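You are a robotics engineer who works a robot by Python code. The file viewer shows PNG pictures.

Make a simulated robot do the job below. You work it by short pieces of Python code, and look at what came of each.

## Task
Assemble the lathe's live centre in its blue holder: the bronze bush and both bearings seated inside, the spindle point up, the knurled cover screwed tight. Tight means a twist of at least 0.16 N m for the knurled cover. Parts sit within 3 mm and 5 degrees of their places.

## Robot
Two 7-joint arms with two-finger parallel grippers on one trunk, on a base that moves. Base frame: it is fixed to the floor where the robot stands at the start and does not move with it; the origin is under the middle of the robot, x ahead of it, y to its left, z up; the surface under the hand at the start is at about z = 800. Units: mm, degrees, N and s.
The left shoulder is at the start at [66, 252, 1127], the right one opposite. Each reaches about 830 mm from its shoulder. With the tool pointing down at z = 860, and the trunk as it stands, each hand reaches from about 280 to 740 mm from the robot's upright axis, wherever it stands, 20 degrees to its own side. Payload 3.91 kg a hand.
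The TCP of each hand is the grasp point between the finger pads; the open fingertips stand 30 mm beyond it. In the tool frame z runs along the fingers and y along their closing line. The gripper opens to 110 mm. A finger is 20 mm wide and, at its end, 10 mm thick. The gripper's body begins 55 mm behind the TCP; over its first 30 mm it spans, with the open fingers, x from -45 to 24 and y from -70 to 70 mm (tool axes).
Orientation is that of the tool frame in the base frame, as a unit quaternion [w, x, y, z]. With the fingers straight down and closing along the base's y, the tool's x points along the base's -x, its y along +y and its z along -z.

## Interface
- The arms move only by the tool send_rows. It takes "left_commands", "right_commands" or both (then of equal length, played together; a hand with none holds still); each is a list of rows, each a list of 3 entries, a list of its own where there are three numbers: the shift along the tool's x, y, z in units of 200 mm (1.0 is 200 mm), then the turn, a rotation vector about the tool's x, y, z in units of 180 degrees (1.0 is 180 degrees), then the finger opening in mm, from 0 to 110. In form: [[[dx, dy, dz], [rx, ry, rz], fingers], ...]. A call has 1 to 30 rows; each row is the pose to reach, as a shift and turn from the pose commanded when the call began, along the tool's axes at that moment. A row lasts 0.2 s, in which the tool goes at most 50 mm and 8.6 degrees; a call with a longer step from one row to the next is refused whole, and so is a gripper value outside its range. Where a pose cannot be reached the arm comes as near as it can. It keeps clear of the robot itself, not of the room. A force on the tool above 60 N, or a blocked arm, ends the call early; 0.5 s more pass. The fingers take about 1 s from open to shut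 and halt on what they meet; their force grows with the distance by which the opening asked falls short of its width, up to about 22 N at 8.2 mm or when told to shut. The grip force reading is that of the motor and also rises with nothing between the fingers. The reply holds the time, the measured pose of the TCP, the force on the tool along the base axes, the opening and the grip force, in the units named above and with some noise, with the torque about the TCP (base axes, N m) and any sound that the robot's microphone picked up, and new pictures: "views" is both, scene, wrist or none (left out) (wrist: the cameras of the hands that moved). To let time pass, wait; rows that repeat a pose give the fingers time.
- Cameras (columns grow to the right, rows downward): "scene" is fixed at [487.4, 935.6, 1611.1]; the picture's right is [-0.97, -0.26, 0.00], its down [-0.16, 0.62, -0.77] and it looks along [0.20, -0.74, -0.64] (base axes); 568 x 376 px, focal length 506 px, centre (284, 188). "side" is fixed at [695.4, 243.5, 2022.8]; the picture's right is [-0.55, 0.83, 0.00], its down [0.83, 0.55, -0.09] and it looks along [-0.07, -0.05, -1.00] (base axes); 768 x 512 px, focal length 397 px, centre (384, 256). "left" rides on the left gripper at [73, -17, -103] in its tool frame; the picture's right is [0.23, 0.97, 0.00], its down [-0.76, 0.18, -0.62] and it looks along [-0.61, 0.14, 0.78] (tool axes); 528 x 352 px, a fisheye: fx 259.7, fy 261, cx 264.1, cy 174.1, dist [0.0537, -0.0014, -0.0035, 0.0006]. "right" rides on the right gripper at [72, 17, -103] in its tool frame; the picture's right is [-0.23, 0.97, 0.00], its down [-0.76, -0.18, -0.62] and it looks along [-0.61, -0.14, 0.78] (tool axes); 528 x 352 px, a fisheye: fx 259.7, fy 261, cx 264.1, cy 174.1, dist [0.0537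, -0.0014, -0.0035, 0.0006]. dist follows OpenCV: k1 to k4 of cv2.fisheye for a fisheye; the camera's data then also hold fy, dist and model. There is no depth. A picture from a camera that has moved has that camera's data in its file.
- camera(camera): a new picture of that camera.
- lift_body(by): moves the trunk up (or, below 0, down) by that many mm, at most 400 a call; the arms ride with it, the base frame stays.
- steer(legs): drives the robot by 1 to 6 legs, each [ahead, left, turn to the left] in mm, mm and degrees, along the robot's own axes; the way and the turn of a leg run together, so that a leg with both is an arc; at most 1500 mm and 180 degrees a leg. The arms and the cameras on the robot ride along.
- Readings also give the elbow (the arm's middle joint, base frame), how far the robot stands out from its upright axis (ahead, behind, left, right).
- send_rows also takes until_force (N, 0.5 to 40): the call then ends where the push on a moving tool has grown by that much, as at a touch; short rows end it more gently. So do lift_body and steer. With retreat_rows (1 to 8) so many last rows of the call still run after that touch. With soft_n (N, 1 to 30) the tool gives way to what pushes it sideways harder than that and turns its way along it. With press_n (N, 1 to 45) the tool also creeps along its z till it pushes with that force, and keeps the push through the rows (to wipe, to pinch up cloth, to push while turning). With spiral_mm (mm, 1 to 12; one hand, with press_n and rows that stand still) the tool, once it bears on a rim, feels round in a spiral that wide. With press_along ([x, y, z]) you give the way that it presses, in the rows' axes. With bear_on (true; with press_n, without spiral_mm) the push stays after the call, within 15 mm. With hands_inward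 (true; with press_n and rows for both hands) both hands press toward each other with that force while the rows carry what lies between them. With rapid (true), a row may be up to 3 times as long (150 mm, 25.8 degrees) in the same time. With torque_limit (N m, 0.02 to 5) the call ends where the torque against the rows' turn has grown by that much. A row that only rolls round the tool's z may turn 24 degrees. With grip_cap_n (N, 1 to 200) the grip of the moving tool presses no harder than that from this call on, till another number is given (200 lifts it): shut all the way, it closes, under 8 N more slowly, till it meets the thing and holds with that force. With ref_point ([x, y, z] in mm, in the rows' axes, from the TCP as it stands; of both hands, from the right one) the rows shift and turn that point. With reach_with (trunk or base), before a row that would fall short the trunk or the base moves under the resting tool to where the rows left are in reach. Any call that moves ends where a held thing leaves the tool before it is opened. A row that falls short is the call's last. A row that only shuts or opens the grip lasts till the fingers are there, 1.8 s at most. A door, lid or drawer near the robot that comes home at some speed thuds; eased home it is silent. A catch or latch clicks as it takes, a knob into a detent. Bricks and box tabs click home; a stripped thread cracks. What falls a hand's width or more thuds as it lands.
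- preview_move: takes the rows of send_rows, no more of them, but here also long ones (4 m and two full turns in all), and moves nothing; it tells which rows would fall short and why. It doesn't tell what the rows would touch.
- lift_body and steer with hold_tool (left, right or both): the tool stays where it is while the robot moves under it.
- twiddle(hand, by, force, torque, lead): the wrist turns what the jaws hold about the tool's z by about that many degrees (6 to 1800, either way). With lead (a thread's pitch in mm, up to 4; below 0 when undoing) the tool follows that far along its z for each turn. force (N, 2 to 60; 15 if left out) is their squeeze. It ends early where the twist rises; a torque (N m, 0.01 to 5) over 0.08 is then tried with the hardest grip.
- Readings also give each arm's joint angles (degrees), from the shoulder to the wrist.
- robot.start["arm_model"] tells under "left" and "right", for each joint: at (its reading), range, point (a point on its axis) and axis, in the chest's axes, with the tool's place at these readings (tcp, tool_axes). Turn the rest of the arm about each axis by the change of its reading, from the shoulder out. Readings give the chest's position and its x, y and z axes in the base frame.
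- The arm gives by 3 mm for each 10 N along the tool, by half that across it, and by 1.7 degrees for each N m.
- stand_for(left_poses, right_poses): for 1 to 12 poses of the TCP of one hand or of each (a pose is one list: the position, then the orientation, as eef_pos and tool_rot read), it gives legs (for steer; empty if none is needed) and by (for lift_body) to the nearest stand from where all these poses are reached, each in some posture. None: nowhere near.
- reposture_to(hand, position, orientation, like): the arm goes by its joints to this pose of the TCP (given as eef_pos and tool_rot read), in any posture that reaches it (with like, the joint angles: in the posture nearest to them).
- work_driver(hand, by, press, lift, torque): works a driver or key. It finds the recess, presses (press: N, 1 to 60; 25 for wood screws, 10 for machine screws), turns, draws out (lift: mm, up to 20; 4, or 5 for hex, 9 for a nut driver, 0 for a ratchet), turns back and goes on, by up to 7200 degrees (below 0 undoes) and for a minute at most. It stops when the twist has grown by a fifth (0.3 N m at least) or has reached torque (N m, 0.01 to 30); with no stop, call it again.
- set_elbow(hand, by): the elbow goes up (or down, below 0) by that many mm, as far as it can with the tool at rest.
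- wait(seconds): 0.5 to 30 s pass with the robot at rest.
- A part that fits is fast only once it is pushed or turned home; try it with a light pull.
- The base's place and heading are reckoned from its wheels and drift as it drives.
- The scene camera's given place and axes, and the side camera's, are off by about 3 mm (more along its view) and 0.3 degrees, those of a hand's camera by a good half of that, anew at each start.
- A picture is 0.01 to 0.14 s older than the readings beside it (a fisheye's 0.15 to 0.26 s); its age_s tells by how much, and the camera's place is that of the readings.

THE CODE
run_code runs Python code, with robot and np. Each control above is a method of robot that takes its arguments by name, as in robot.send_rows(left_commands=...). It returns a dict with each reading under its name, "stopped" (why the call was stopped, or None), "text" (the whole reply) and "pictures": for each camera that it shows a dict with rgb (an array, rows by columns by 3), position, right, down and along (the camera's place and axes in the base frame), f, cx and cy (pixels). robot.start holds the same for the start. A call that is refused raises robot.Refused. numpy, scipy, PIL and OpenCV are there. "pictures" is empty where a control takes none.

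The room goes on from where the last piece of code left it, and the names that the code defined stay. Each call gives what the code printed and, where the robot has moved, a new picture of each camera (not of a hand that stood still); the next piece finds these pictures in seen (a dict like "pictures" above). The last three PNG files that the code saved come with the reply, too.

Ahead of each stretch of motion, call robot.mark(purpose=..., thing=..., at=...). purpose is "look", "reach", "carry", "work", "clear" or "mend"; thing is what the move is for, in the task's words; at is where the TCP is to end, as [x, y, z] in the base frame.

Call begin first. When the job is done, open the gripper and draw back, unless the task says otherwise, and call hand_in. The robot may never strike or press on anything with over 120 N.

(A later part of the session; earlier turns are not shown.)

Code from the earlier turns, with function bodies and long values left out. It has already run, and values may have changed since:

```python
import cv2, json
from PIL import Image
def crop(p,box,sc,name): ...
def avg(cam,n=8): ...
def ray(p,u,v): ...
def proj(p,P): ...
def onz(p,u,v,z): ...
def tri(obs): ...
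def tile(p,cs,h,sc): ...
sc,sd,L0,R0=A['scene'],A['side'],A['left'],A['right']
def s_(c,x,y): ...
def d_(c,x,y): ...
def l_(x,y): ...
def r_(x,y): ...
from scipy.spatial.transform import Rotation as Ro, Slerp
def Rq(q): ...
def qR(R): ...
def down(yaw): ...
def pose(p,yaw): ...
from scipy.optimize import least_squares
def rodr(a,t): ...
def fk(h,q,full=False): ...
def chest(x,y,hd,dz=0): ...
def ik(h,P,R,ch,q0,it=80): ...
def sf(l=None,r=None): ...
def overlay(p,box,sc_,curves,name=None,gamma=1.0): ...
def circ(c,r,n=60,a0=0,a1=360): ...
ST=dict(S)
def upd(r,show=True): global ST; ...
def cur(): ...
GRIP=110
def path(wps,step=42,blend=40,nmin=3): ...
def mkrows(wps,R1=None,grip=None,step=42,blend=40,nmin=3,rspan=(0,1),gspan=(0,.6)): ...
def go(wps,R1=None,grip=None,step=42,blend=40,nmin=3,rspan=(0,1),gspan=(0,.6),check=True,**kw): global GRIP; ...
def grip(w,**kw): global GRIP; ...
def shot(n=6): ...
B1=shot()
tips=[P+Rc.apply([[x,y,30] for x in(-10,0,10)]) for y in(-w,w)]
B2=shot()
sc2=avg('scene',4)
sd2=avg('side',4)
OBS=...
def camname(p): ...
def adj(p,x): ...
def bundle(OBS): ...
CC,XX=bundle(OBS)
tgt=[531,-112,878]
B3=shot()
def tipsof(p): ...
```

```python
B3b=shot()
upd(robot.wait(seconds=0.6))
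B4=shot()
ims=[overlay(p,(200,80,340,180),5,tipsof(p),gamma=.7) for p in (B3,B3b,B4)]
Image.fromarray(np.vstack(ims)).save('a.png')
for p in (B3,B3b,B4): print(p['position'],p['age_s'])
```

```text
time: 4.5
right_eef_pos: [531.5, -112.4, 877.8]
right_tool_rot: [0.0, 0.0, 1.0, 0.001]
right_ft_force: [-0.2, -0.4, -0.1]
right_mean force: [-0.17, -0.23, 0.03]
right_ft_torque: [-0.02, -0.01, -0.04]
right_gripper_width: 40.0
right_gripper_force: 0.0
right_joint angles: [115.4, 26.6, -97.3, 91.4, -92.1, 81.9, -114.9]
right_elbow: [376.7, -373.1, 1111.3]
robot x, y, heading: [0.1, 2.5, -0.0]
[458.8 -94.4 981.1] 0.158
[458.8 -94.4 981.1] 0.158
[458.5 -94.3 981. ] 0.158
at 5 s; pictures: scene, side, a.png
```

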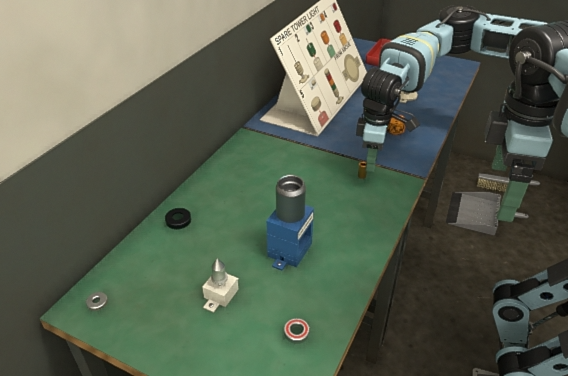

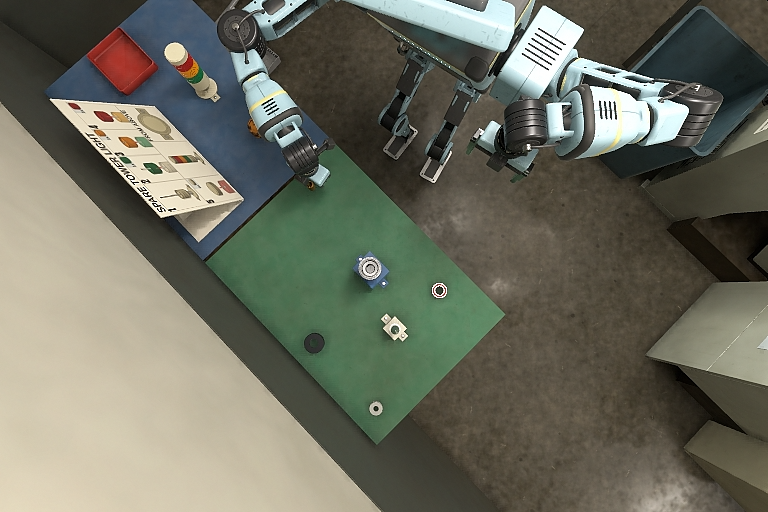

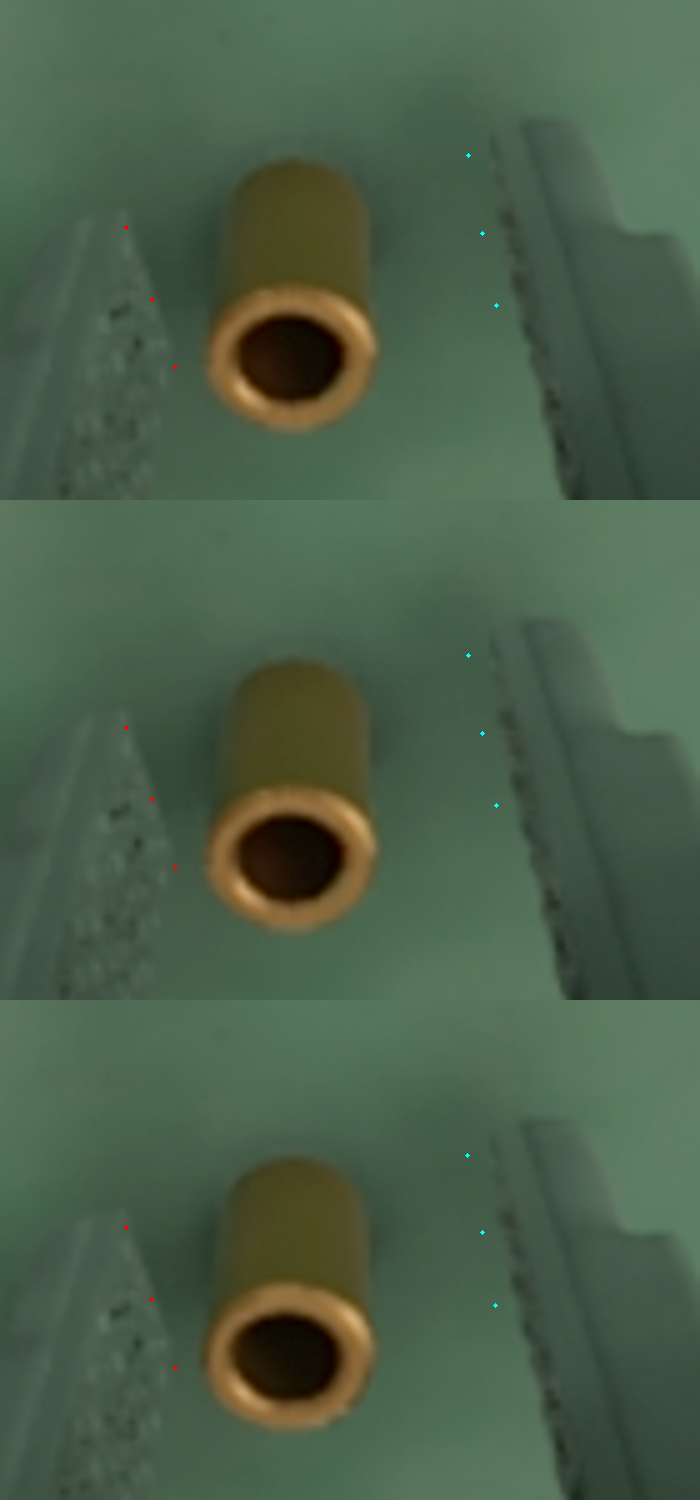

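```python
for p in (R0,B1,B2,B3,B4):
    print(p['R'].inv().apply(p['position']-p['P']).round(2),p['R'].inv().apply([p['right'],p['down'],p['along']]).round(4).tolist(),p['position'],p['along'])
def sample(img,uv):
    uv=np.asarray(uv,np.float32)
    return cv2.remap(img,uv[...,0]-.5,uv[...,1]-.5,cv2.INTER_CUBIC)
def edges(p,pts,cen,rng=2.5,feat=None,sign=0):
    # subpixel edge near the projected curve, searched along the curve's normal
    uv=proj(p,pts); rad=pts-cen; rad[:,2]=0; tg=np.cross([0,0,1],rad); tg/=np.linalg.norm(tg,axis=1)[:,None]
    t=proj(p,pts+.05*tg)-uv; t/=np.linalg.norm(t,axis=1)[:,None]; nn=np.c_[t[:,1],-t[:,0]]
    o=proj(p,pts+.01*rad)-uv; nn*=np.sign((o*nn).sum(1))[:,None]
    s=np.arange(-rng-.5,rng+.51,.1); img=p['f32'] if feat is None else feat(p['f32']).astype(np.float32)
    pr=sample(img,uv[:,None]+s[None,:,None]*nn[:,None])
    g=pr[:,10:]-pr[:,:-10]; g=np.linalg.norm(g,axis=2) if g.ndim==3 else (np.abs(g) if sign==0 else g*sign)
    k=g.argmax(1); return uv+s[5:-5][k][:,None]*nn,nn,g.max(1)*((k>0)&(k<g.shape[1]-1))
def fitc(items,x0,model,free,rng=2.5,it=4,thr=6):
    # items: (picture, circle key, a0, a1, feat, sign); model(x,key)->(centre,r)
    x=np.array(x0,float)
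    for k in range(it):
        E=[]
        for p,key,a0,a1,feat,sg in items:
            c,r=model(x,key); n_=max(6,int((a1-a0)/4)); e,nn,g=edges(p,circ(c,r,n_,a0,a1),np.array(c,float),rng if k<2 else min(rng,1.5),feat,sg); E.append((e,nn,g>thr,n_))
        def res(y):
            xx=x.copy(); xx[free]=y; out=[]
            for (p,key,a0,a1,_,_),(e,nn,ok,n_) in zip(items,E):
                c,r=model(xx,key); out.append((((proj(p,circ(c,r,n_,a0,a1))-e)*nn).sum(1))[ok])
            return np.concatenate(out)
        o=least_squares(res,x[free],loss='soft_l1',f_scale=.3); x[free]=o.x
    print('fit',x.round(2),'rms',round(float(np.sqrt(np.mean(o.fun**2))),2),'n',len(o.fun))
    return x
rg_=lambda a:a[...,0]-a[...,1]
lum=lambda a:a.mean(2)
mb=lambda x,k:{'top':(x[:3],x[3]),'bot':([x[0],x[1],x[2]-x[4]],x[3]),'in':(x[:3],x[5])}[k]
for p,uv in((B2,(246.5,188.2)),(B4,(258,151.3))):
  for z in (832,836,840):
    c=onz(p,*uv,z)
    x=fitc([(p,'top',-100,80,None,0),(p,'bot',100,230,rg_,-1),(p,'in',0,360,lum,1)],[*c,11.5,38,7.5],mb,[0,1,3,4,5])
sc3=avg('scene',4); crop(sc3,(340,140,400,200),14,'a.png')
```

```text
[  71.39   17.3  -102.94] [[-0.2272, 0.9739, -0.0001], [-0.762, -0.1779, -0.6227], [-0.6064, -0.1414, 0.7825]] [ 424.1  -29.  1280.4] [ 0.608  -0.1414 -0.7813]
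[  72.59   16.6  -103.41] [[-0.2273, 0.9739, 0.0005], [-0.7607, -0.1773, -0.6244], [-0.608, -0.1423, 0.7811]] [393.1        -64.6        996.96666667] [ 0.60951667 -0.1423     -0.77986667]
[  72.59   16.6  -103.45] [[-0.2273, 0.9739, 0.0005], [-0.7608, -0.1773, -0.6244], [-0.6079, -0.1423, 0.7811]] [393.1 -64.6 997. ] [ 0.6095 -0.1423 -0.7799]
[  72.9    18.21 -103.26] [[-0.2263, 0.9741, 0.0041], [-0.7641, -0.1749, -0.6209], [-0.6041, -0.1437, 0.7839]] [458.8 -94.4 981.1] [ 0.6041 -0.1421 -0.7842]
[  73.     18.31 -103.16] [[-0.2266, 0.974, 0.004], [-0.7633, -0.175, -0.6219], [-0.605, -0.1441, 0.7831]] [458.5 -94.3 981. ] [ 0.605  -0.1425 -0.7834]
fit [ 534.05 -112.81  832.     10.95   40.92    7.43] rms 0.47 n 147
fit [ 530.65 -111.7   836.     10.91   39.7     7.24] rms 0.49 n 152
fit [ 527.23 -110.47  840.     10.49   38.8     7.08] rms 0.48 n 150
fit [ 553.47 -121.39  832.     11.56   40.1     7.61] rms 0.45 n 152
fit [ 550.91 -120.68  836.     11.25   39.13    7.41] rms 0.43 n 156
fit [ 548.36 -119.95  840.     10.97   38.06    7.21] rms 0.43 n 154
at 5 s; pictures: a.png
```

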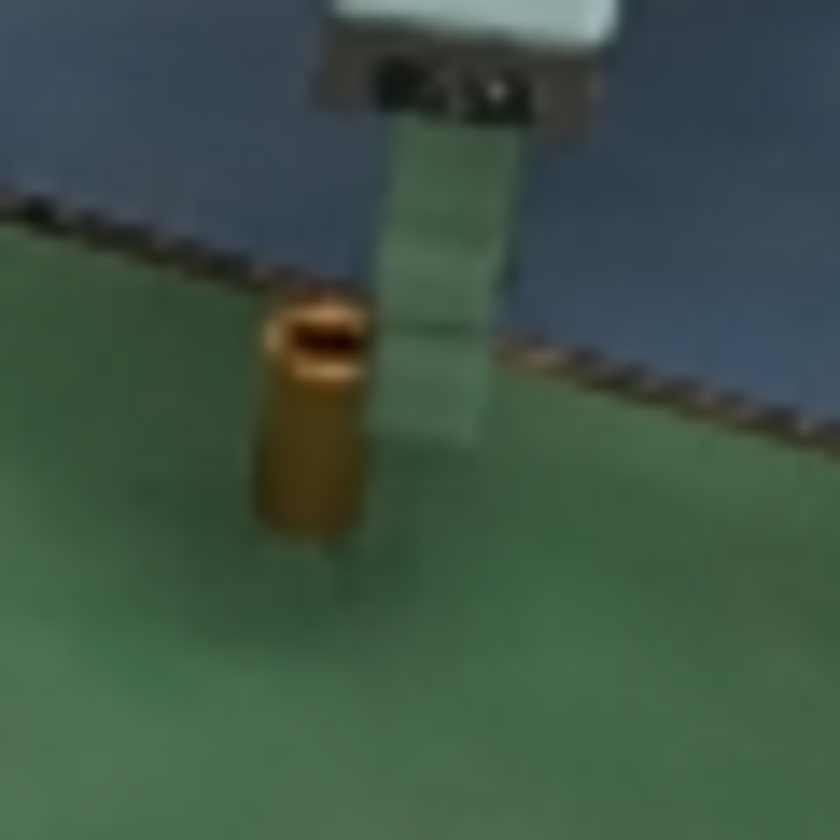

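```python
MC=np.mean([p['R'].inv().apply([p['right'],p['down'],p['along']]) for p in (R0,B2,B4)],0)
U_,_,V_=np.linalg.svd(MC); MC=U_@V_
def tcam(p,t):
    q=dict(p); q['position']=np.array(t); q['right'],q['down'],q['along']=MC; return q
FO=[(109.8,-1,1,170.2,135.8),(109.8,-1,-1,181.9,159.4),(109.8,1,1,360.1,94.7),(109.8,1,-1,361.1,125.2),(46.2,-1,1,220,123.4),(46.2,-1,-1,229.7,150),(46.2,1,1,303.8,104.8),(40,-1,1,225.2,121.6),(40,-1,-1,234.4,149),(40,1,1,297.6,105.6)]
def res(x): return np.concatenate([proj(tcam(R0,x[:3]),[sx*x[4],sy*(w/2+x[3]),30])[0]-[u,v] for w,sy,sx,u,v in FO])
o=least_squares(res,[72,17,-103,0,10]); print(o.x.round(2),o.fun.round(1))
print(tri([(adj(sc3,CC[0]),340+325/14,140+340/14),(B4,258,151.3)]))
```

```text
[ 68.72  15.93 -99.96   0.61   9.34] [-0.1 -0.7  0.3  0.6  0.1  0.4  0.2 -0.4 -0.2 -0.6 -0.1 -0.1 -0.3  0.3
 -0.2  0.   0.1 -0.2  0.2  0.6]
(array([ 551.4, -120.5,  835.8]), [array([0.2, 0.2]), array([-0.1,  0.7])])
at 5 s; pictures: none, as the robot has not moved
```

```python
TC=np.array([69.0,16.0,-100.3])
def cal(p):
    q=dict(p); q['position']=p['P']+p['R'].apply(TC); q['right'],q['down'],q['along']=p['R'].apply(MC); q['raw']=p; return q
b=cal(B4); c=onz(b,258,151.3,834.5)
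x=fitc([(b,'top',-100,80,None,0),(b,'bot',100,230,rg_,-1),(b,'in',0,360,lum,1)],[*c,11.5,38,7.5],mb,[0,1,3,4,5])
tgt=[x[0],x[1],856.5]
robot.mark(purpose='reach',thing='bronze bush',at=tgt)
go([[x[0],x[1],876],tgt],down(0),40,check=False,step=12,blend=8)
B5=cal(shot())
overlay(B5,(200,50,340,170),9,tipsof(B5)+[circ(x[:3],11),circ(x[:3]-[0,0,39],11)],'a.png',gamma=.7)
```

```text
fit [ 554.39 -122.47  834.5    11.19   38.7     7.36] rms 0.43 n 154
time: 6.1
right_eef_pos: [553.9, -121.7, 856.7]
right_tool_rot: [0.0, 0.0, 1.0, 0.001]
right_ft_force: [-0.6, -0.6, -0.1]
right_ft_torque: [0.0, -0.02, 0.0]
right_gripper_width: 40.0
right_gripper_force: 0.1
right_joint angles: [113.3, 25.7, -97.7, 85.4, -93.1, 80.3, -119.7]
right_elbow: [375.2, -369.2, 1100.3]
right joints allow a turn about the tool's z of: [290.0, -50.0]
robot x, y, heading: [0.1, 2.5, -0.0]
at 6 s; pictures: scene, right, side, a.png
```

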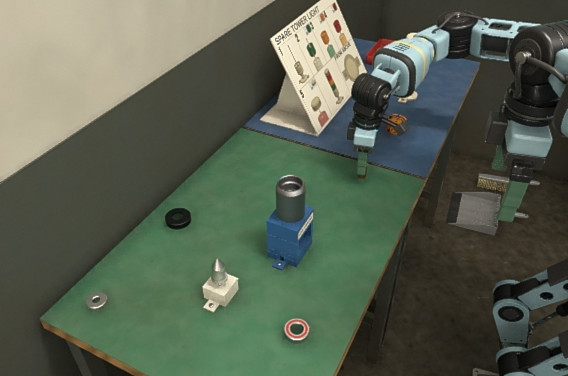

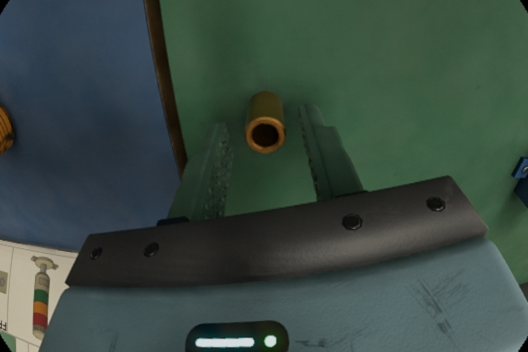

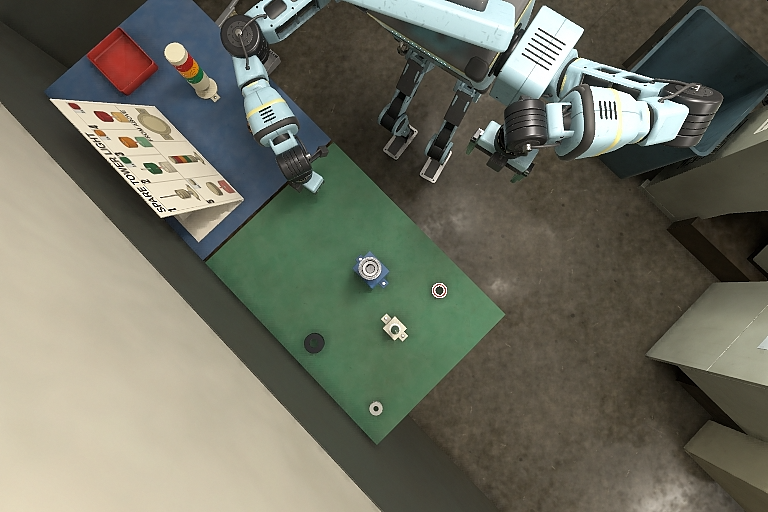

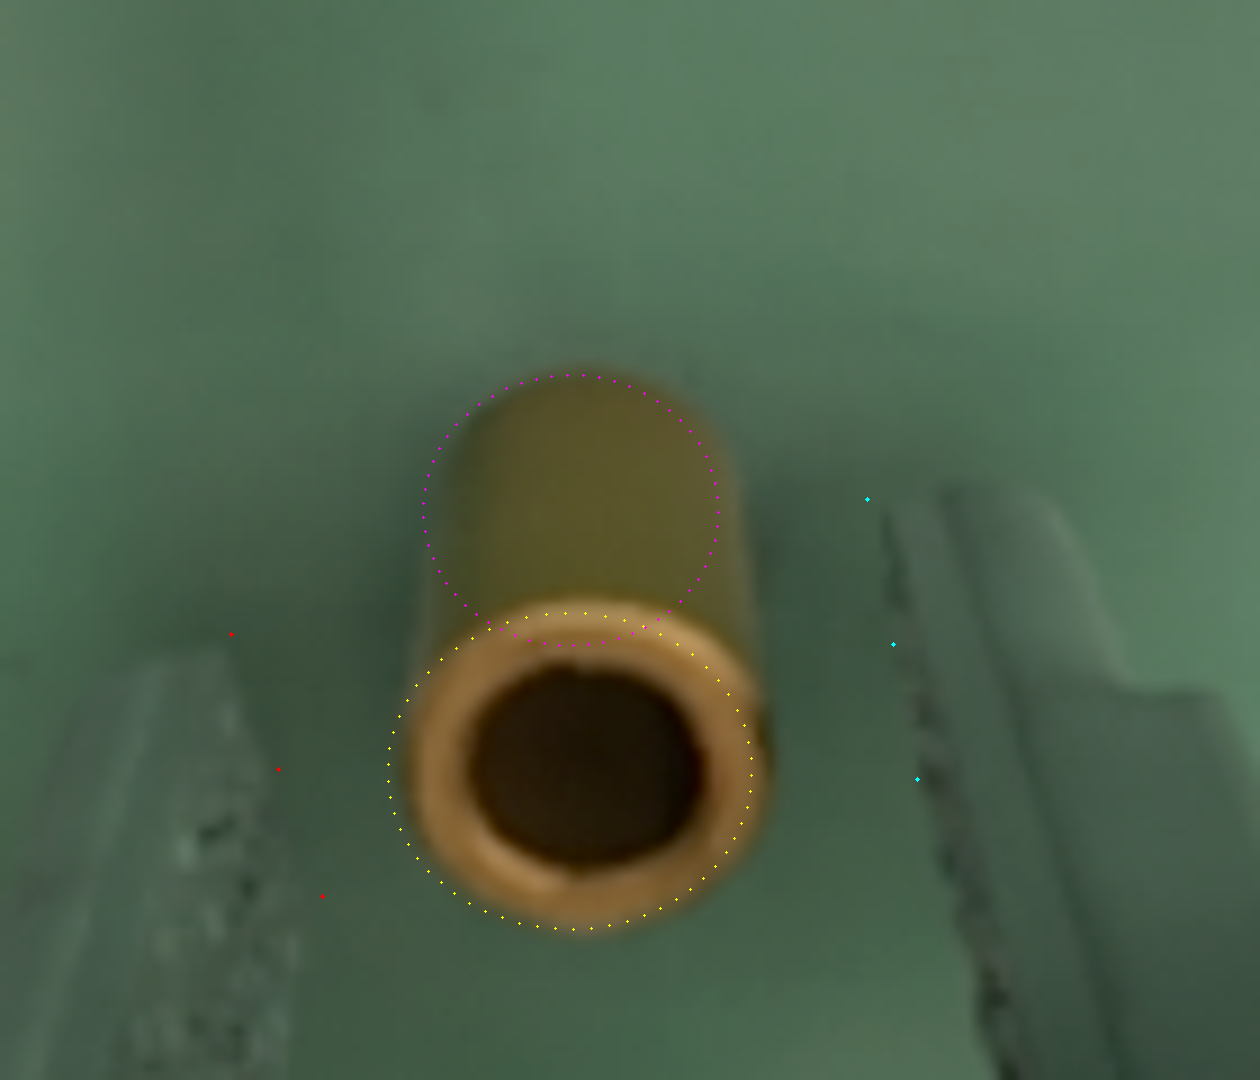

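```python
p=B5['raw']; print(p['R'].inv().apply(p['position']-p['P']))
grip(0)
B6=cal(shot())
p=B6['raw']; print(p['R'].inv().apply(p['position']-p['P']))
overlay(B6,(200,50,340,170),9,tipsof(B6),'a.png',gamma=.7)
sc3=avg('scene',4); crop(sc3,(335,145,385,195),14,'b.png')
```

```text
[  73.6          17.70556479 -102.76479444]
time: 6.9
right_eef_pos: [554.0, -121.8, 856.6]
right_tool_rot: [0.0, 0.0, 1.0, 0.001]
right_ft_force: [-0.9, 0.1, -0.2]
right_mean force: [0.2, -0.05, 0.18]
right_ft_torque: [0.0, -0.01, 0.0]
right_gripper_width: 20.9
right_gripper_force: 22.4
right_joint angles: [113.3, 25.7, -97.7, 85.4, -93.1, 80.3, -119.8]
right_elbow: [375.2, -369.2, 1100.3]
right joints allow a turn about the tool's z of: [290.0, -50.0]
robot x, y, heading: [0.1, 2.5, -0.0]
[  73.6          17.70556479 -102.76479444]
at 7 s; pictures: scene, right, side, a.png, b.png
```

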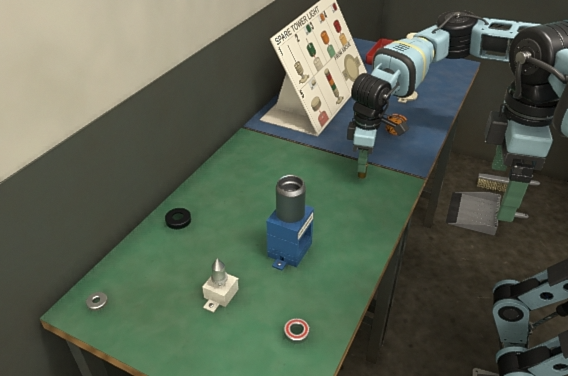

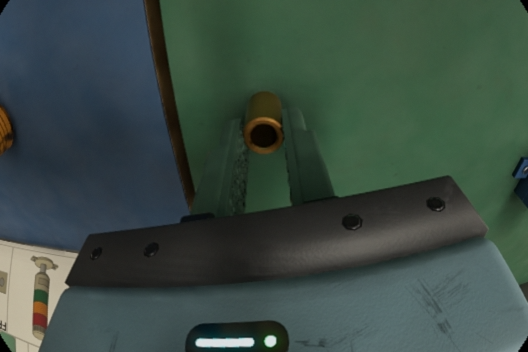

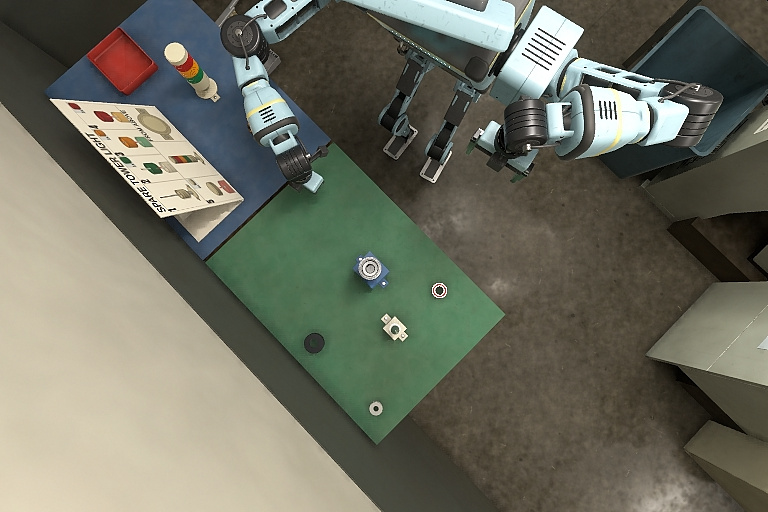

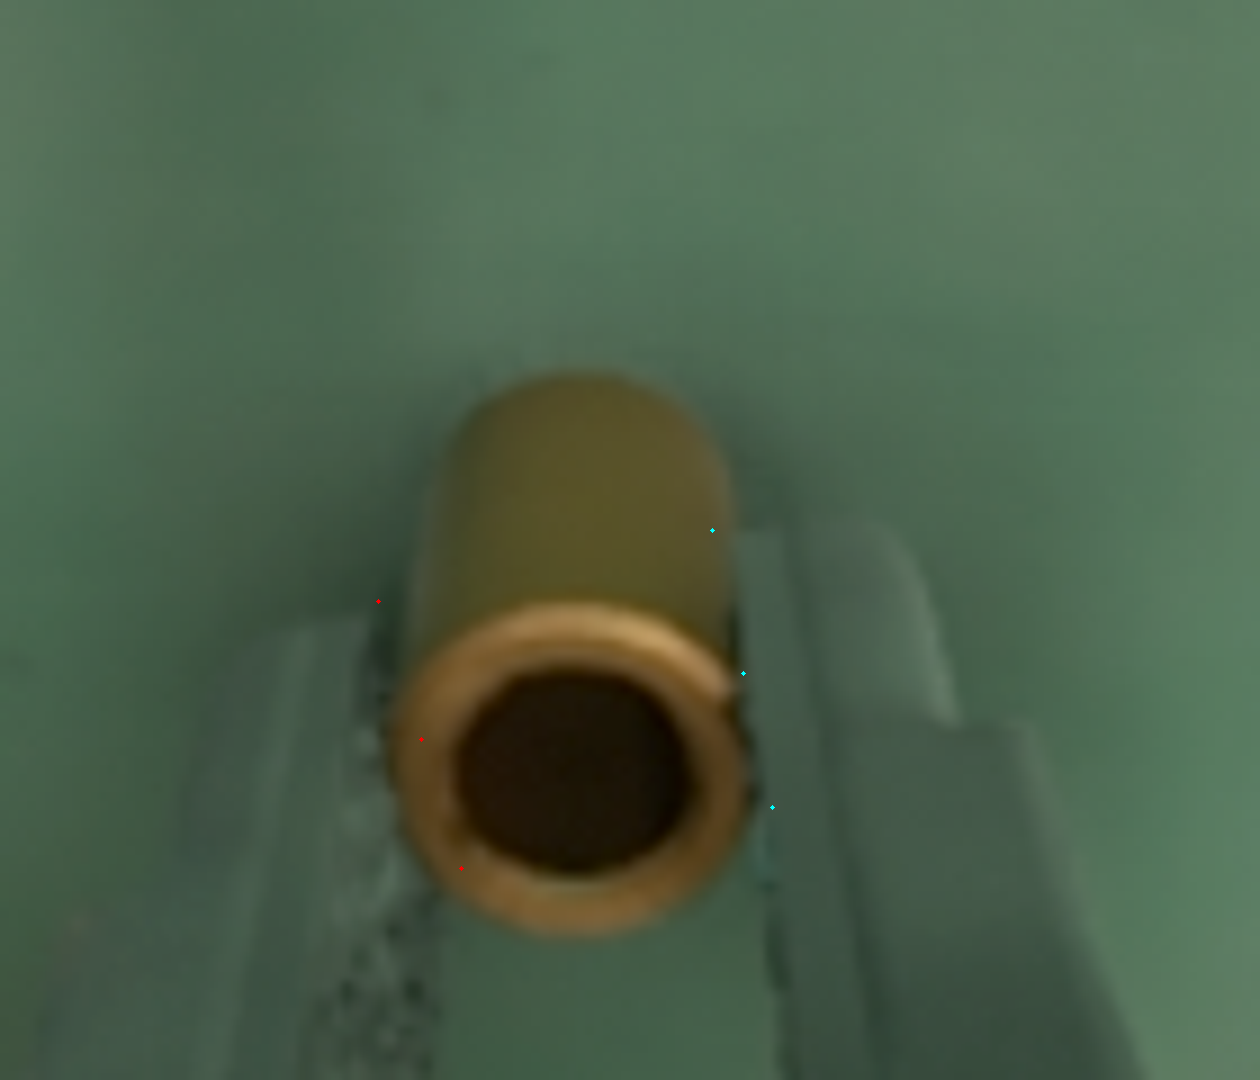

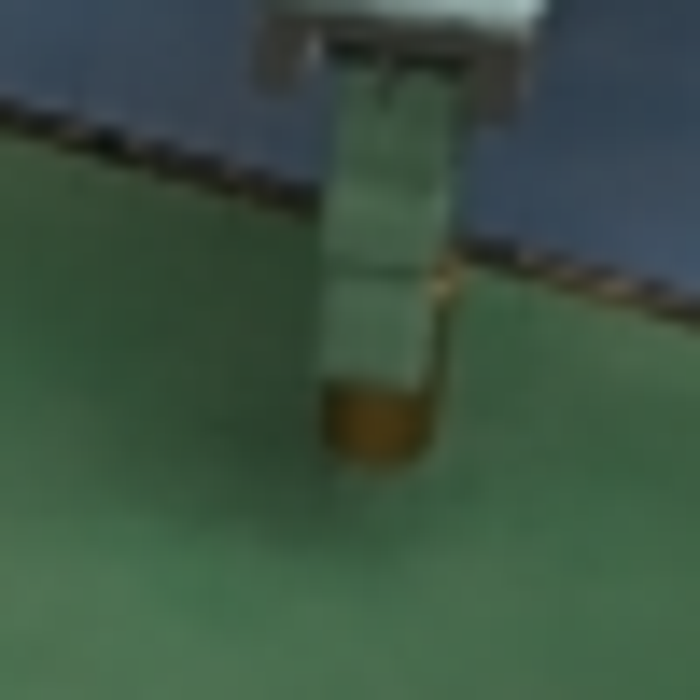

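```python
def prev(ps):
    P0,Rc=cur()
    rows=[[(Rc.inv().apply(np.array(p)-P0)/200).tolist(),((Rc.inv()*R).as_rotvec(degrees=True)/180).tolist(),GRIP] for p,R in ps]
    return robot.preview_move(right_commands=rows)['text']
def rel(st,P): return Ro.from_euler('z',-st[2],degrees=True).apply(np.array(P,float)-[st[0],st[1],0])+[0.1,2.5,0]
Hh=[671,181]
for st in [(325,470,5),(335,470,5),(315,460,5),(320,490,5),(330,450,5)]:
    seq=[Hh+[1080],Hh+[995],Hh+[1050],[1004,418,900],[1004,418,828],Hh+[1060],[773,334,880],[773,334,1000],Hh+[1110],Hh+[1040],[605,386,950],[605,386,828],Hh+[1090],[945,157,828]]
    print(st,prev([([554,-122,950],down(0))]+[(rel(st,P),down(0)) for P in seq]))
print(tri([(sc,418,36),(sd,175,52)]),onz(sd,210,92,800))
```

```text
(325, 470, 5) right hand would fall short: row 12, 13, 14 (row 12: joint 4 at its end (1 is at the shoulder); short by 176.0 mm and 0.0 degrees; another posture of the arm reaches the last pose; with reach_with the robot looks for a place from which the rows are in reach)
(335, 470, 5) right hand would fall short: row 12, 13, 14 (row 12: joint 4 at its end (1 is at the shoulder); short by 199.0 mm and 0.0 degrees; another posture of the arm reaches the last pose; with reach_with the robot looks for a place from which the rows are in reach)
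(315, 460, 5) right hand would fall short: row 12, 14 (row 12: joint 4 at its end (1 is at the shoulder); short by 139.0 mm and 0.0 degrees; another posture of the arm reaches the last pose; with reach_with the robot looks for a place from which the rows are in reach)
(320, 490, 5) right hand would fall short: row 12, 13, 14 (row 12: joint 4 at its end (1 is at the shoulder); short by 164.0 mm and 0.0 degrees; another posture of the arm reaches the last pose; with reach_with the robot looks for a place from which the rows are in reach)
(330, 450, 5) right hand would fall short: row 12, 13, 14 (row 12: joint 4 at its end (1 is at the shoulder); short by 188.0 mm and 0.0 degrees; another posture of the arm reaches the last pose; with reach_with the robot looks for a place from which the rows are in reach)
(array([ 473.2, -587.6,  991.5]), [array([ 0.8, -0.2]), array([-0.3,  0.8])]) [ 476.02796147 -570.1355021   800.        ]
at 7 s; pictures: scene, side
```

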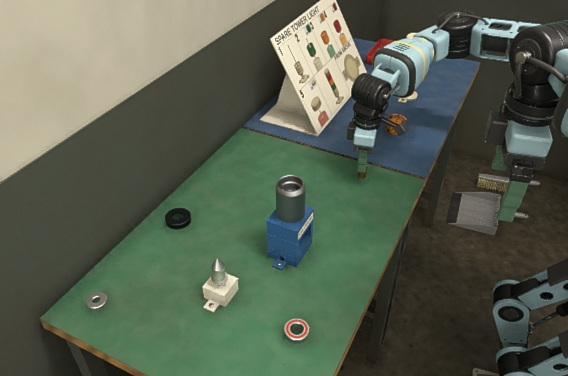

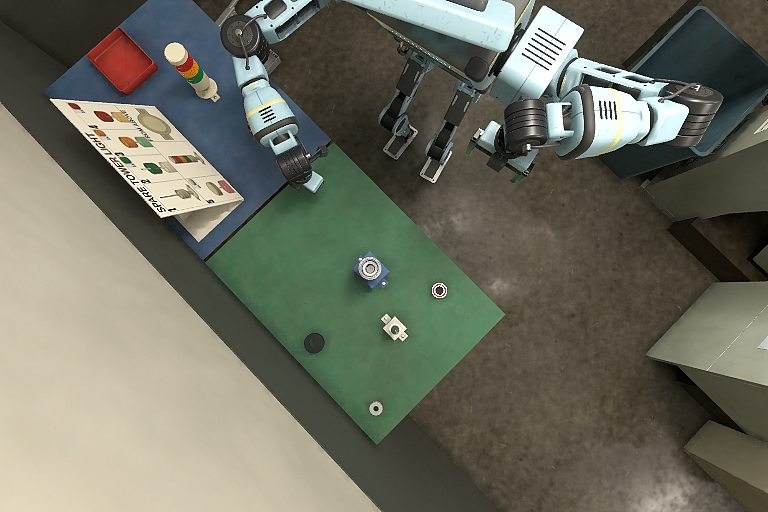

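```python
for st in [(325,470,5),(315,460,5),(335,420,5),(345,390,5),(315,400,12),(300,440,12),(300,350,20),(310,300,25)]:
    seq=[Hh+[1080],Hh+[995],Hh+[1050],[1004,418,900],[1004,418,828],Hh+[1060],[773,334,880],[773,334,1000],Hh+[1110],Hh+[1040],Hh+[1110],[700,290,1050],[660,390,920],[605,386,860],[605,386,828],[605,386,860],[660,390,920],[700,290,1050],Hh+[1090],[945,157,828]]
    print(st,prev([([554,-122,950],down(0))]+[(rel(st,P),down(0)) for P in seq]))
```

```text
(325, 470, 5) every row is in reach
(315, 460, 5) every row is in reach
(335, 420, 5) every row is in reach
(345, 390, 5) right hand would fall short: row 3 (row 3: joint 4 at its end (1 is at the shoulder); short by 22.0 mm and 0.0 degrees; another posture of the arm reaches the last pose; with reach_with the robot looks for a place from which the rows are in reach)
(315, 400, 12) right hand would fall short: row 3 (row 3: joint 4 at its end (1 is at the shoulder); short by 31.0 mm and 0.0 degrees; another posture of the arm reaches the last pose; with reach_with the robot looks for a place from which the rows are in reach)
(300, 440, 12) every row is in reach
(300, 350, 20) right hand would fall short: row 3, 4, 11 (row 3: joint 4 at its end (1 is at the shoulder); short by 58.0 mm and 0.0 degrees; another posture of the arm reaches the last pose; with reach_with the robot looks for a place from which the rows are in reach)
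(310, 300, 25) right hand would fall short: row 3, 4, 7, 11, 12 (row 3: joint 4 at its end (1 is at the shoulder); short by 84.0 mm and 0.0 degrees; another posture of the arm reaches the last pose; with reach_with the robot looks for a place from which the rows are in reach)
at 7 s; pictures: scene, side
```

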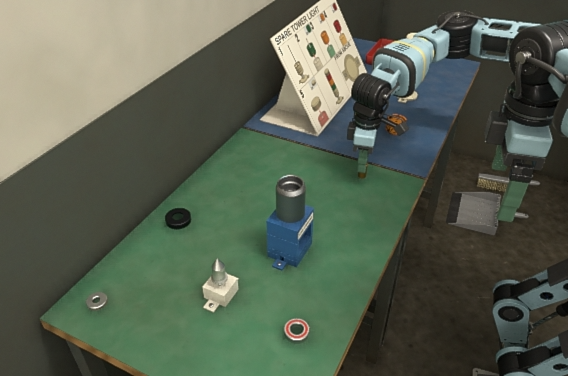

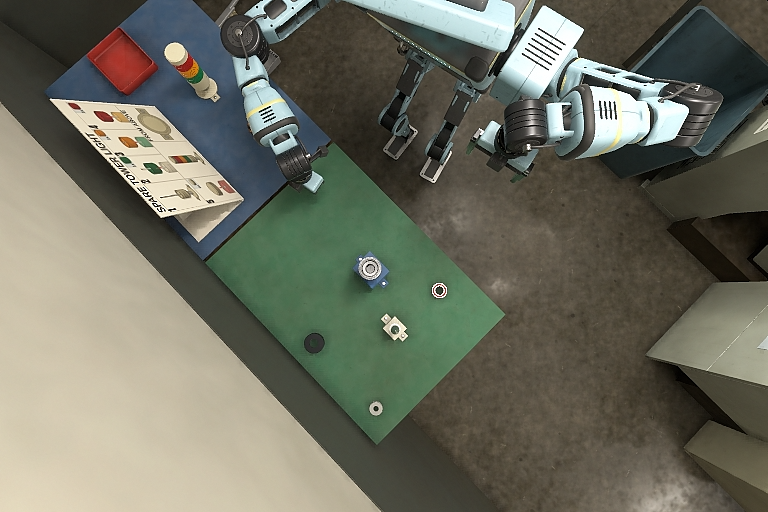

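```python
st=(316,468,5)
tgt=rel(st,[735,175,1080]); print(tgt)
robot.mark(purpose='carry',thing='bronze bush',at=[735,175,1080])
P0,_=cur()
go([[P0[0],P0[1],930],tgt],down(0),None,check=True,step=42,blend=50)
print(ST['right_gripper_width'])
B7=cal(shot(3))
assert ST['stopped'] is None and ST['right_gripper_width']>19
print('elbow',ST['right_elbow'])
assert ST['right_elbow'][2]>1080
d=Ro.from_euler('z',-2.5,degrees=True).apply([st[0]-.1,st[1]-2.5,0])
r=robot.steer(legs=[[float(d[0]),float(d[1]),5]]); upd(r,False); print(r['text'])
H1=cal(shot())
overlay(H1,(170,0,350,160),7,[circ([671,181,983],24),circ([671,181,975],29)],'a.png',gamma=.8)
```

```text
[ 391.96894588 -325.90330275 1080.        ]
preview: every row is in reach
time: 9.7
right_eef_pos: [392.5, -325.4, 1082.3]
right_tool_rot: [0.0, -0.001, 1.0, 0.001]
right_ft_force: [0.3, 0.3, 0.2]
right_ft_torque: [0.02, -0.05, 0.01]
right_gripper_width: 20.9
right_gripper_force: 22.6
right_joint angles: [137.3, 69.0, -85.2, 121.8, -71.2, 105.7, -124.4]
right_elbow: [203.7, -552.8, 1181.3]
right joints allow a turn about the tool's z of: [300.0, -50.0]
robot x, y, heading: [0.1, 2.5, -0.0]
20.9
elbow [203.7, -552.8, 1181.3]
time: 18.3
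left_eef_pos: [597.2, 758.7, 1158.2]
left_tool_rot: [0.001, -0.039, 0.999, 0.0]
left_ft_force: [-0.3, 0.2, 0.3]
left_ft_torque: [0.0, 0.01, 0.02]
left_gripper_width: 110.2
left_gripper_force: 0.1
left_joint angles: [17.5, 121.0, 44.2, 127.4, 133.2, -93.4, 53.9]
left_elbow: [382.7, 974.9, 1310.1]
right_eef_pos: [718.9, 147.4, 1081.3]
right_tool_rot: [-0.001, -0.039, 0.999, 0.0]
right_ft_force: [0.7, -0.4, -0.5]
right_ft_torque: [0.02, 0.03, 0.01]
right_gripper_width: 20.9
right_gripper_force: 22.6
right_joint angles: [137.3, 69.0, -85.3, 121.8, -71.3, 105.7, -124.4]
right_elbow: [547.6, -92.5, 1177.7]
trunk travel left (down, up): [-391.0, 123.0]
robot x, y, heading: [305.0, 444.9, 4.5]
stands out: [444.0, 294.0, 604.0, 621.0]
chest position: [351.6, 446.6, 1136.9]
chest axes: [[0.8835, 0.0676, -0.4635], [-0.0763, 0.9971, 0.0], [0.4621, 0.0353, 0.8861]]
stops so far: 1
stopped in leg 1: the robot was blocked (the scanner: something stands in the base's way); the commanded pose is now the measured one
at 18 s; pictures: scene, right, left, side, a.png
```

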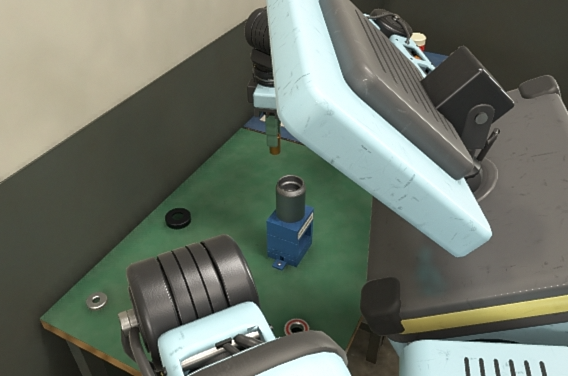

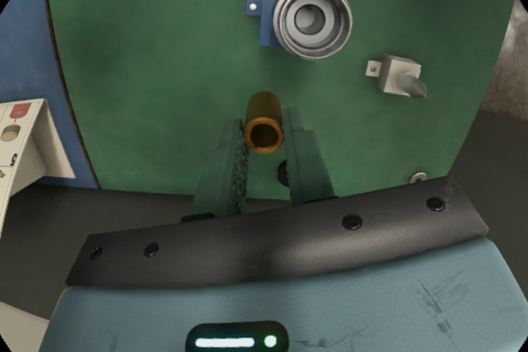

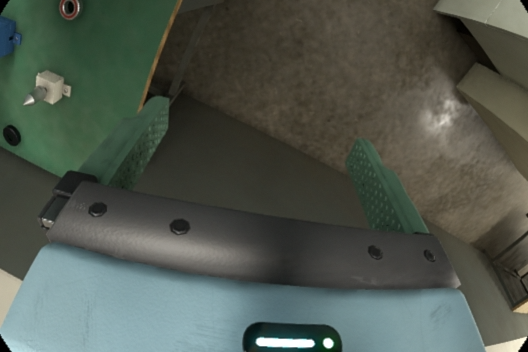

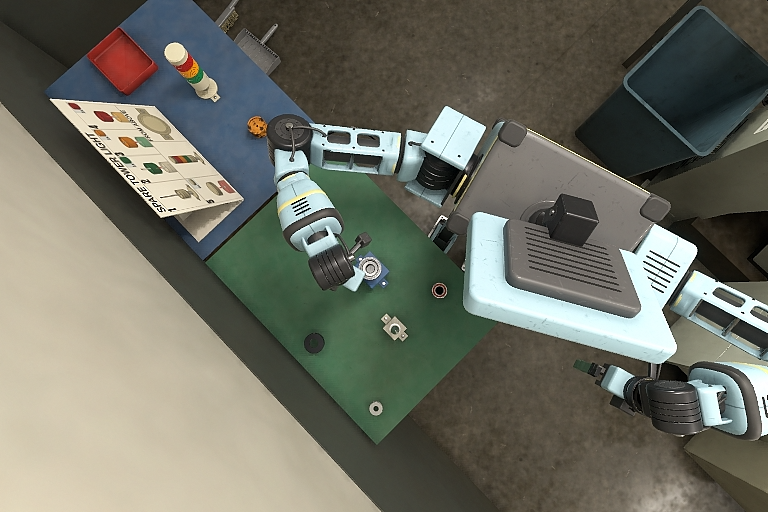

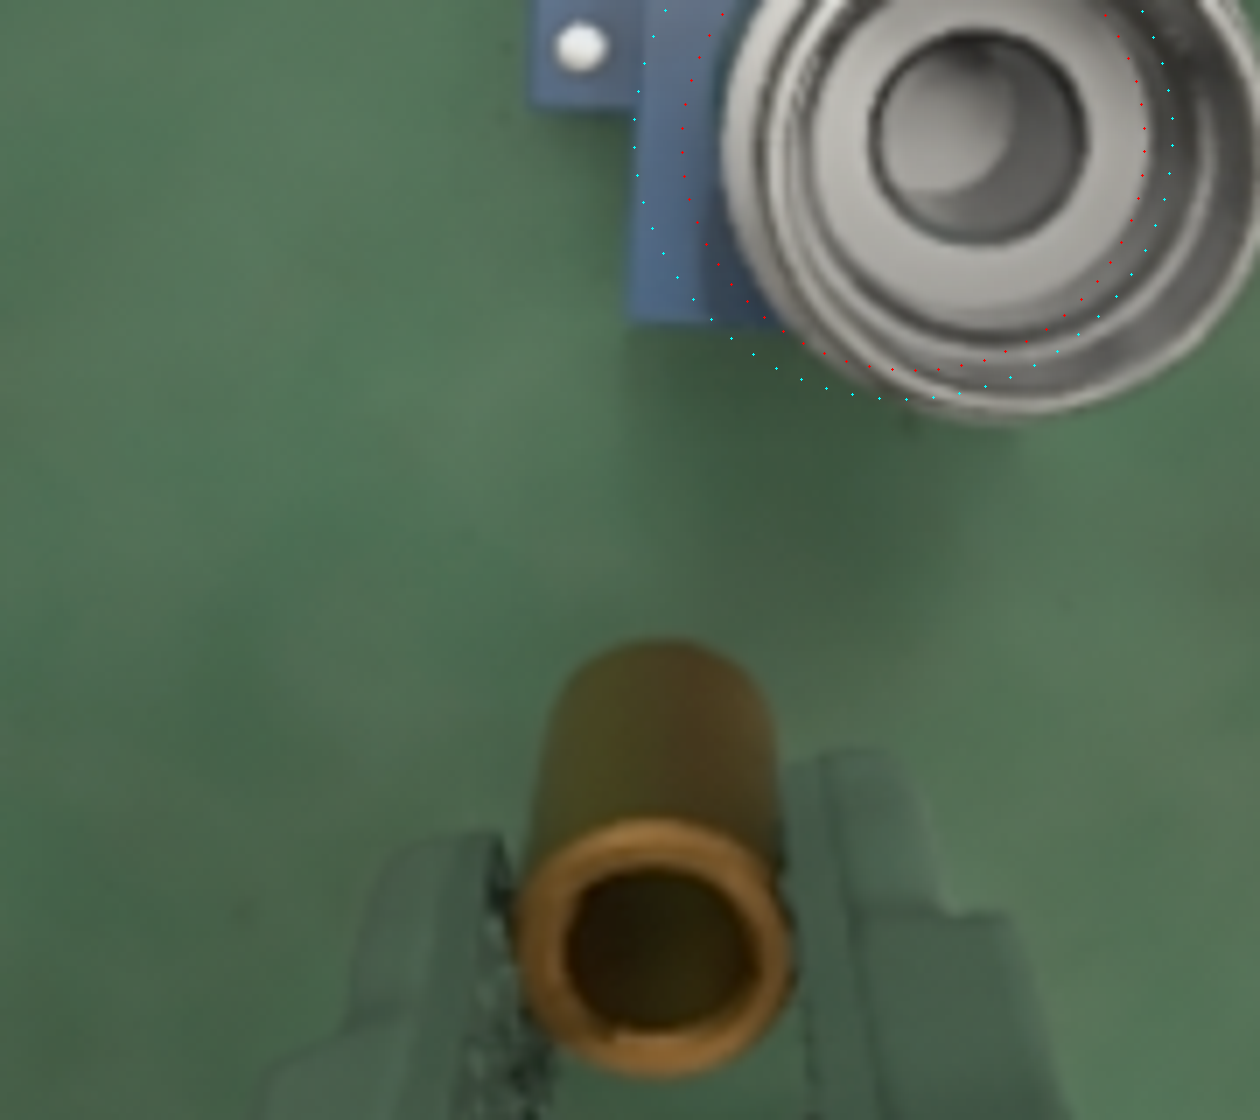

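```python
p=H1['raw']; print(p['R'].inv().apply(p['position']-p['P']))
c=onz(H1,315,22,983); print(c)
overlay(H1,(262,0,366,72),14,[circ(c,24),circ(c,26),circ(c-[0,0,8],29),circ(c-[0,0,14],21.5),circ(c-[0,0,31],11.5),circ(c-[0,0,71],11.5)],'a.png')
crop(H1,(355,40,440,110),14,'b.png')
```

```text
[  71.84827323   17.64692959 -102.65520693]
[672.66887799 191.12706706 983.        ]
at 18 s; pictures: a.png, b.png
```

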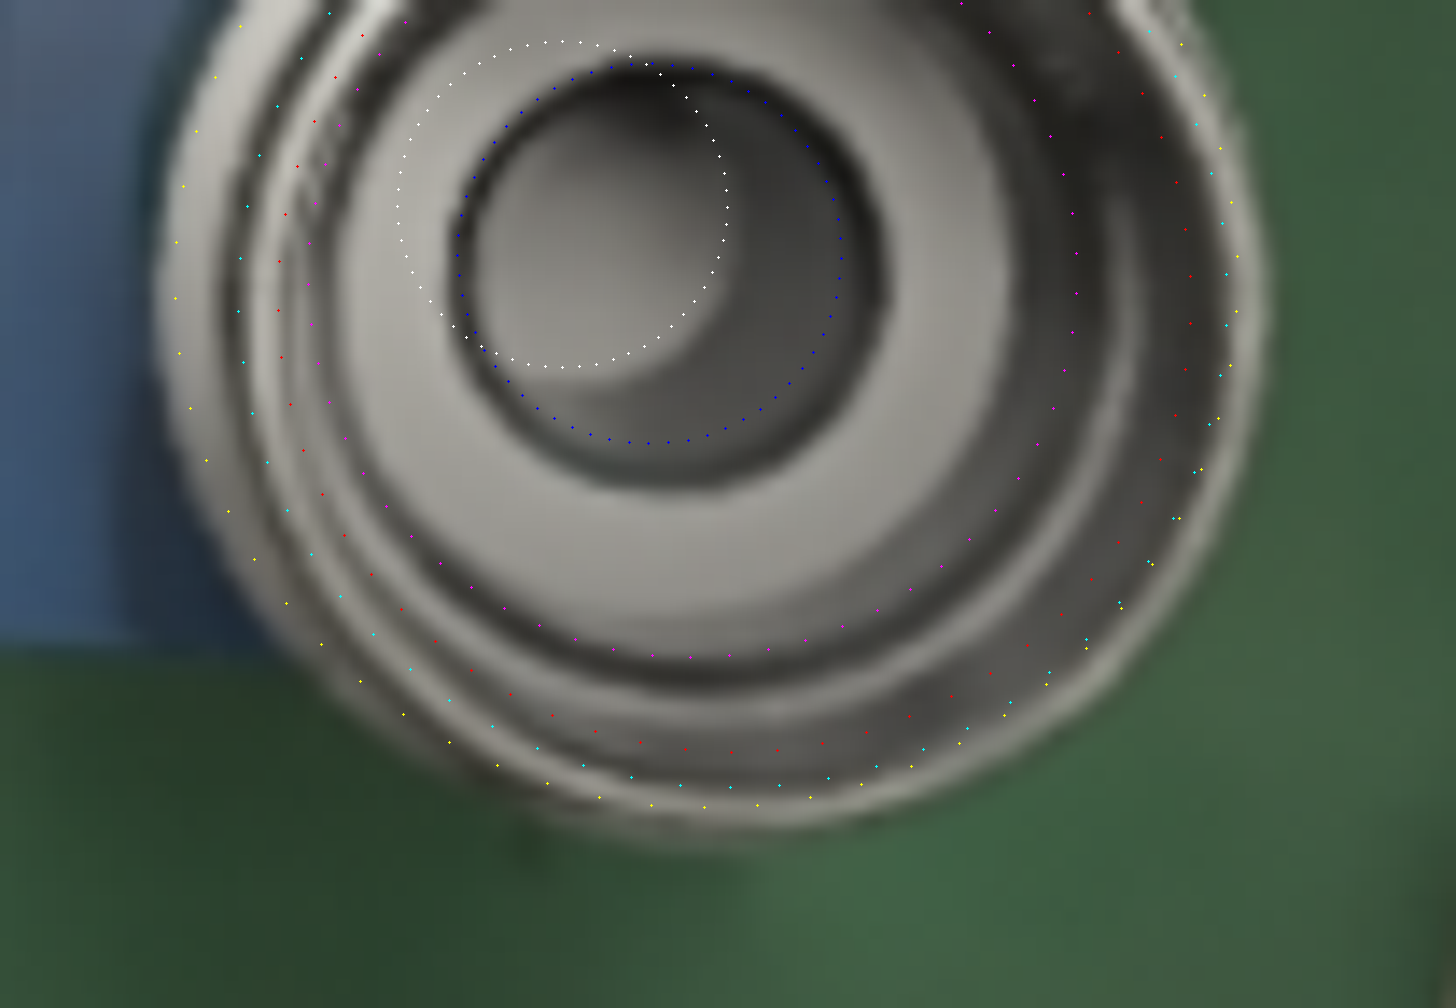

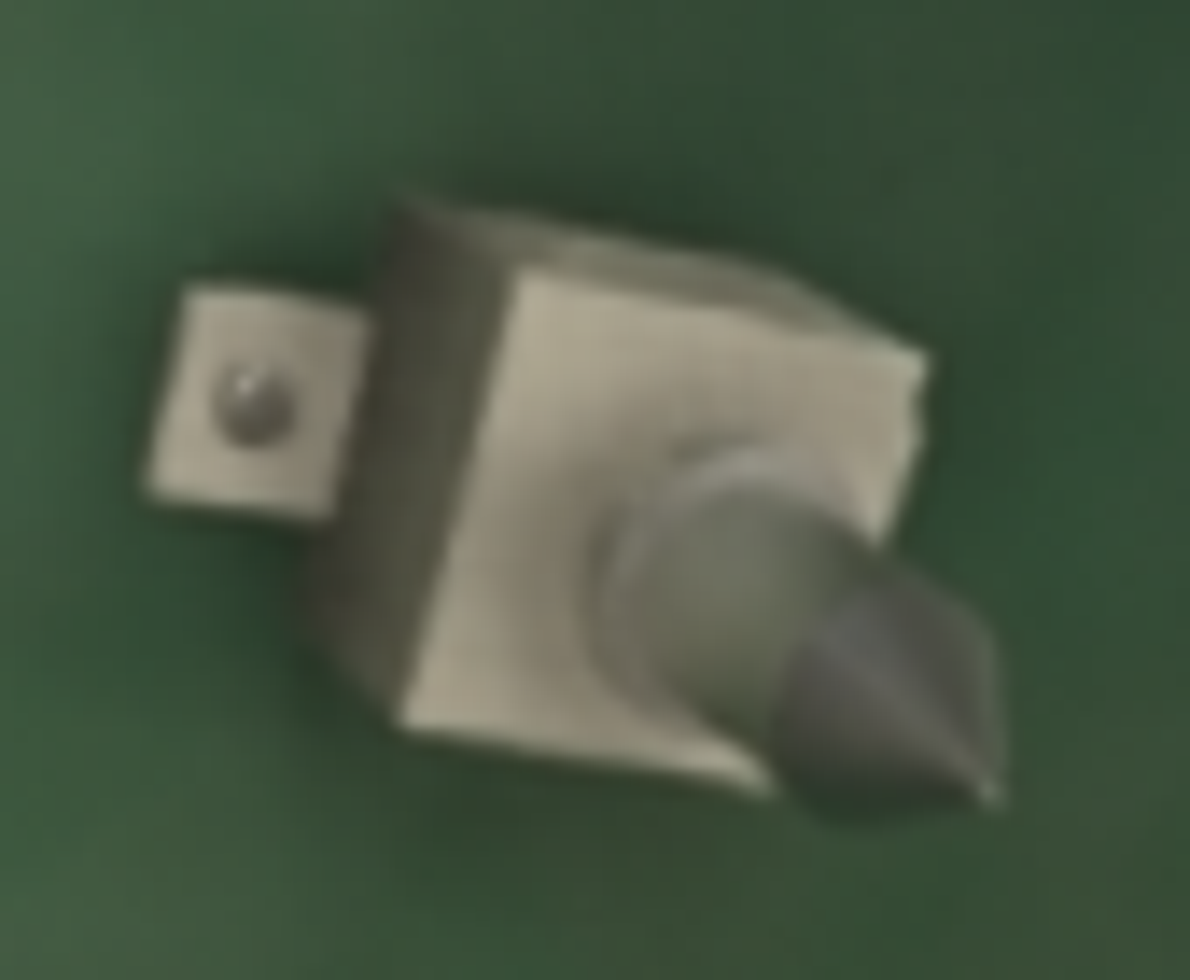

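```python
YAW=4.5
tgt=[673.5,191.8,1056]
robot.mark(purpose='carry',thing='bronze bush',at=tgt)
go([[676,189.5,1070],tgt],down(YAW),None,step=25,blend=12)
H2=cal(shot())
p=H2['raw']; print(p['R'].inv().apply(p['position']-p['P']))
c=np.array([673.5,191.8,983])
overlay(H2,(210,30,320,160),9,[circ(c,26),circ(c,28.5),circ(c-[0,0,14],23.5),circ(c-[0,0,28],13.2)],'a.png')
```

```text
preview: every row is in reach
time: 19.9
right_eef_pos: [672.9, 192.2, 1057.1]
right_tool_rot: [-0.001, -0.039, 0.999, 0.0]
right_ft_force: [0.3, -0.3, 0.2]
right_ft_torque: [0.03, -0.01, 0.0]
right_gripper_width: 20.9
right_gripper_force: 21.3
right_joint angles: [135.2, 67.1, -84.4, 133.4, -69.7, 100.9, -111.4]
right_elbow: [556.7, -87.0, 1177.7]
right joints allow a turn about the tool's z of: [290.0, -60.0]
robot x, y, heading: [305.0, 444.9, 4.5]
stops so far: 1
[  72.19193625   17.07205757 -101.55456263]
at 20 s; pictures: scene, right, side, a.png
```

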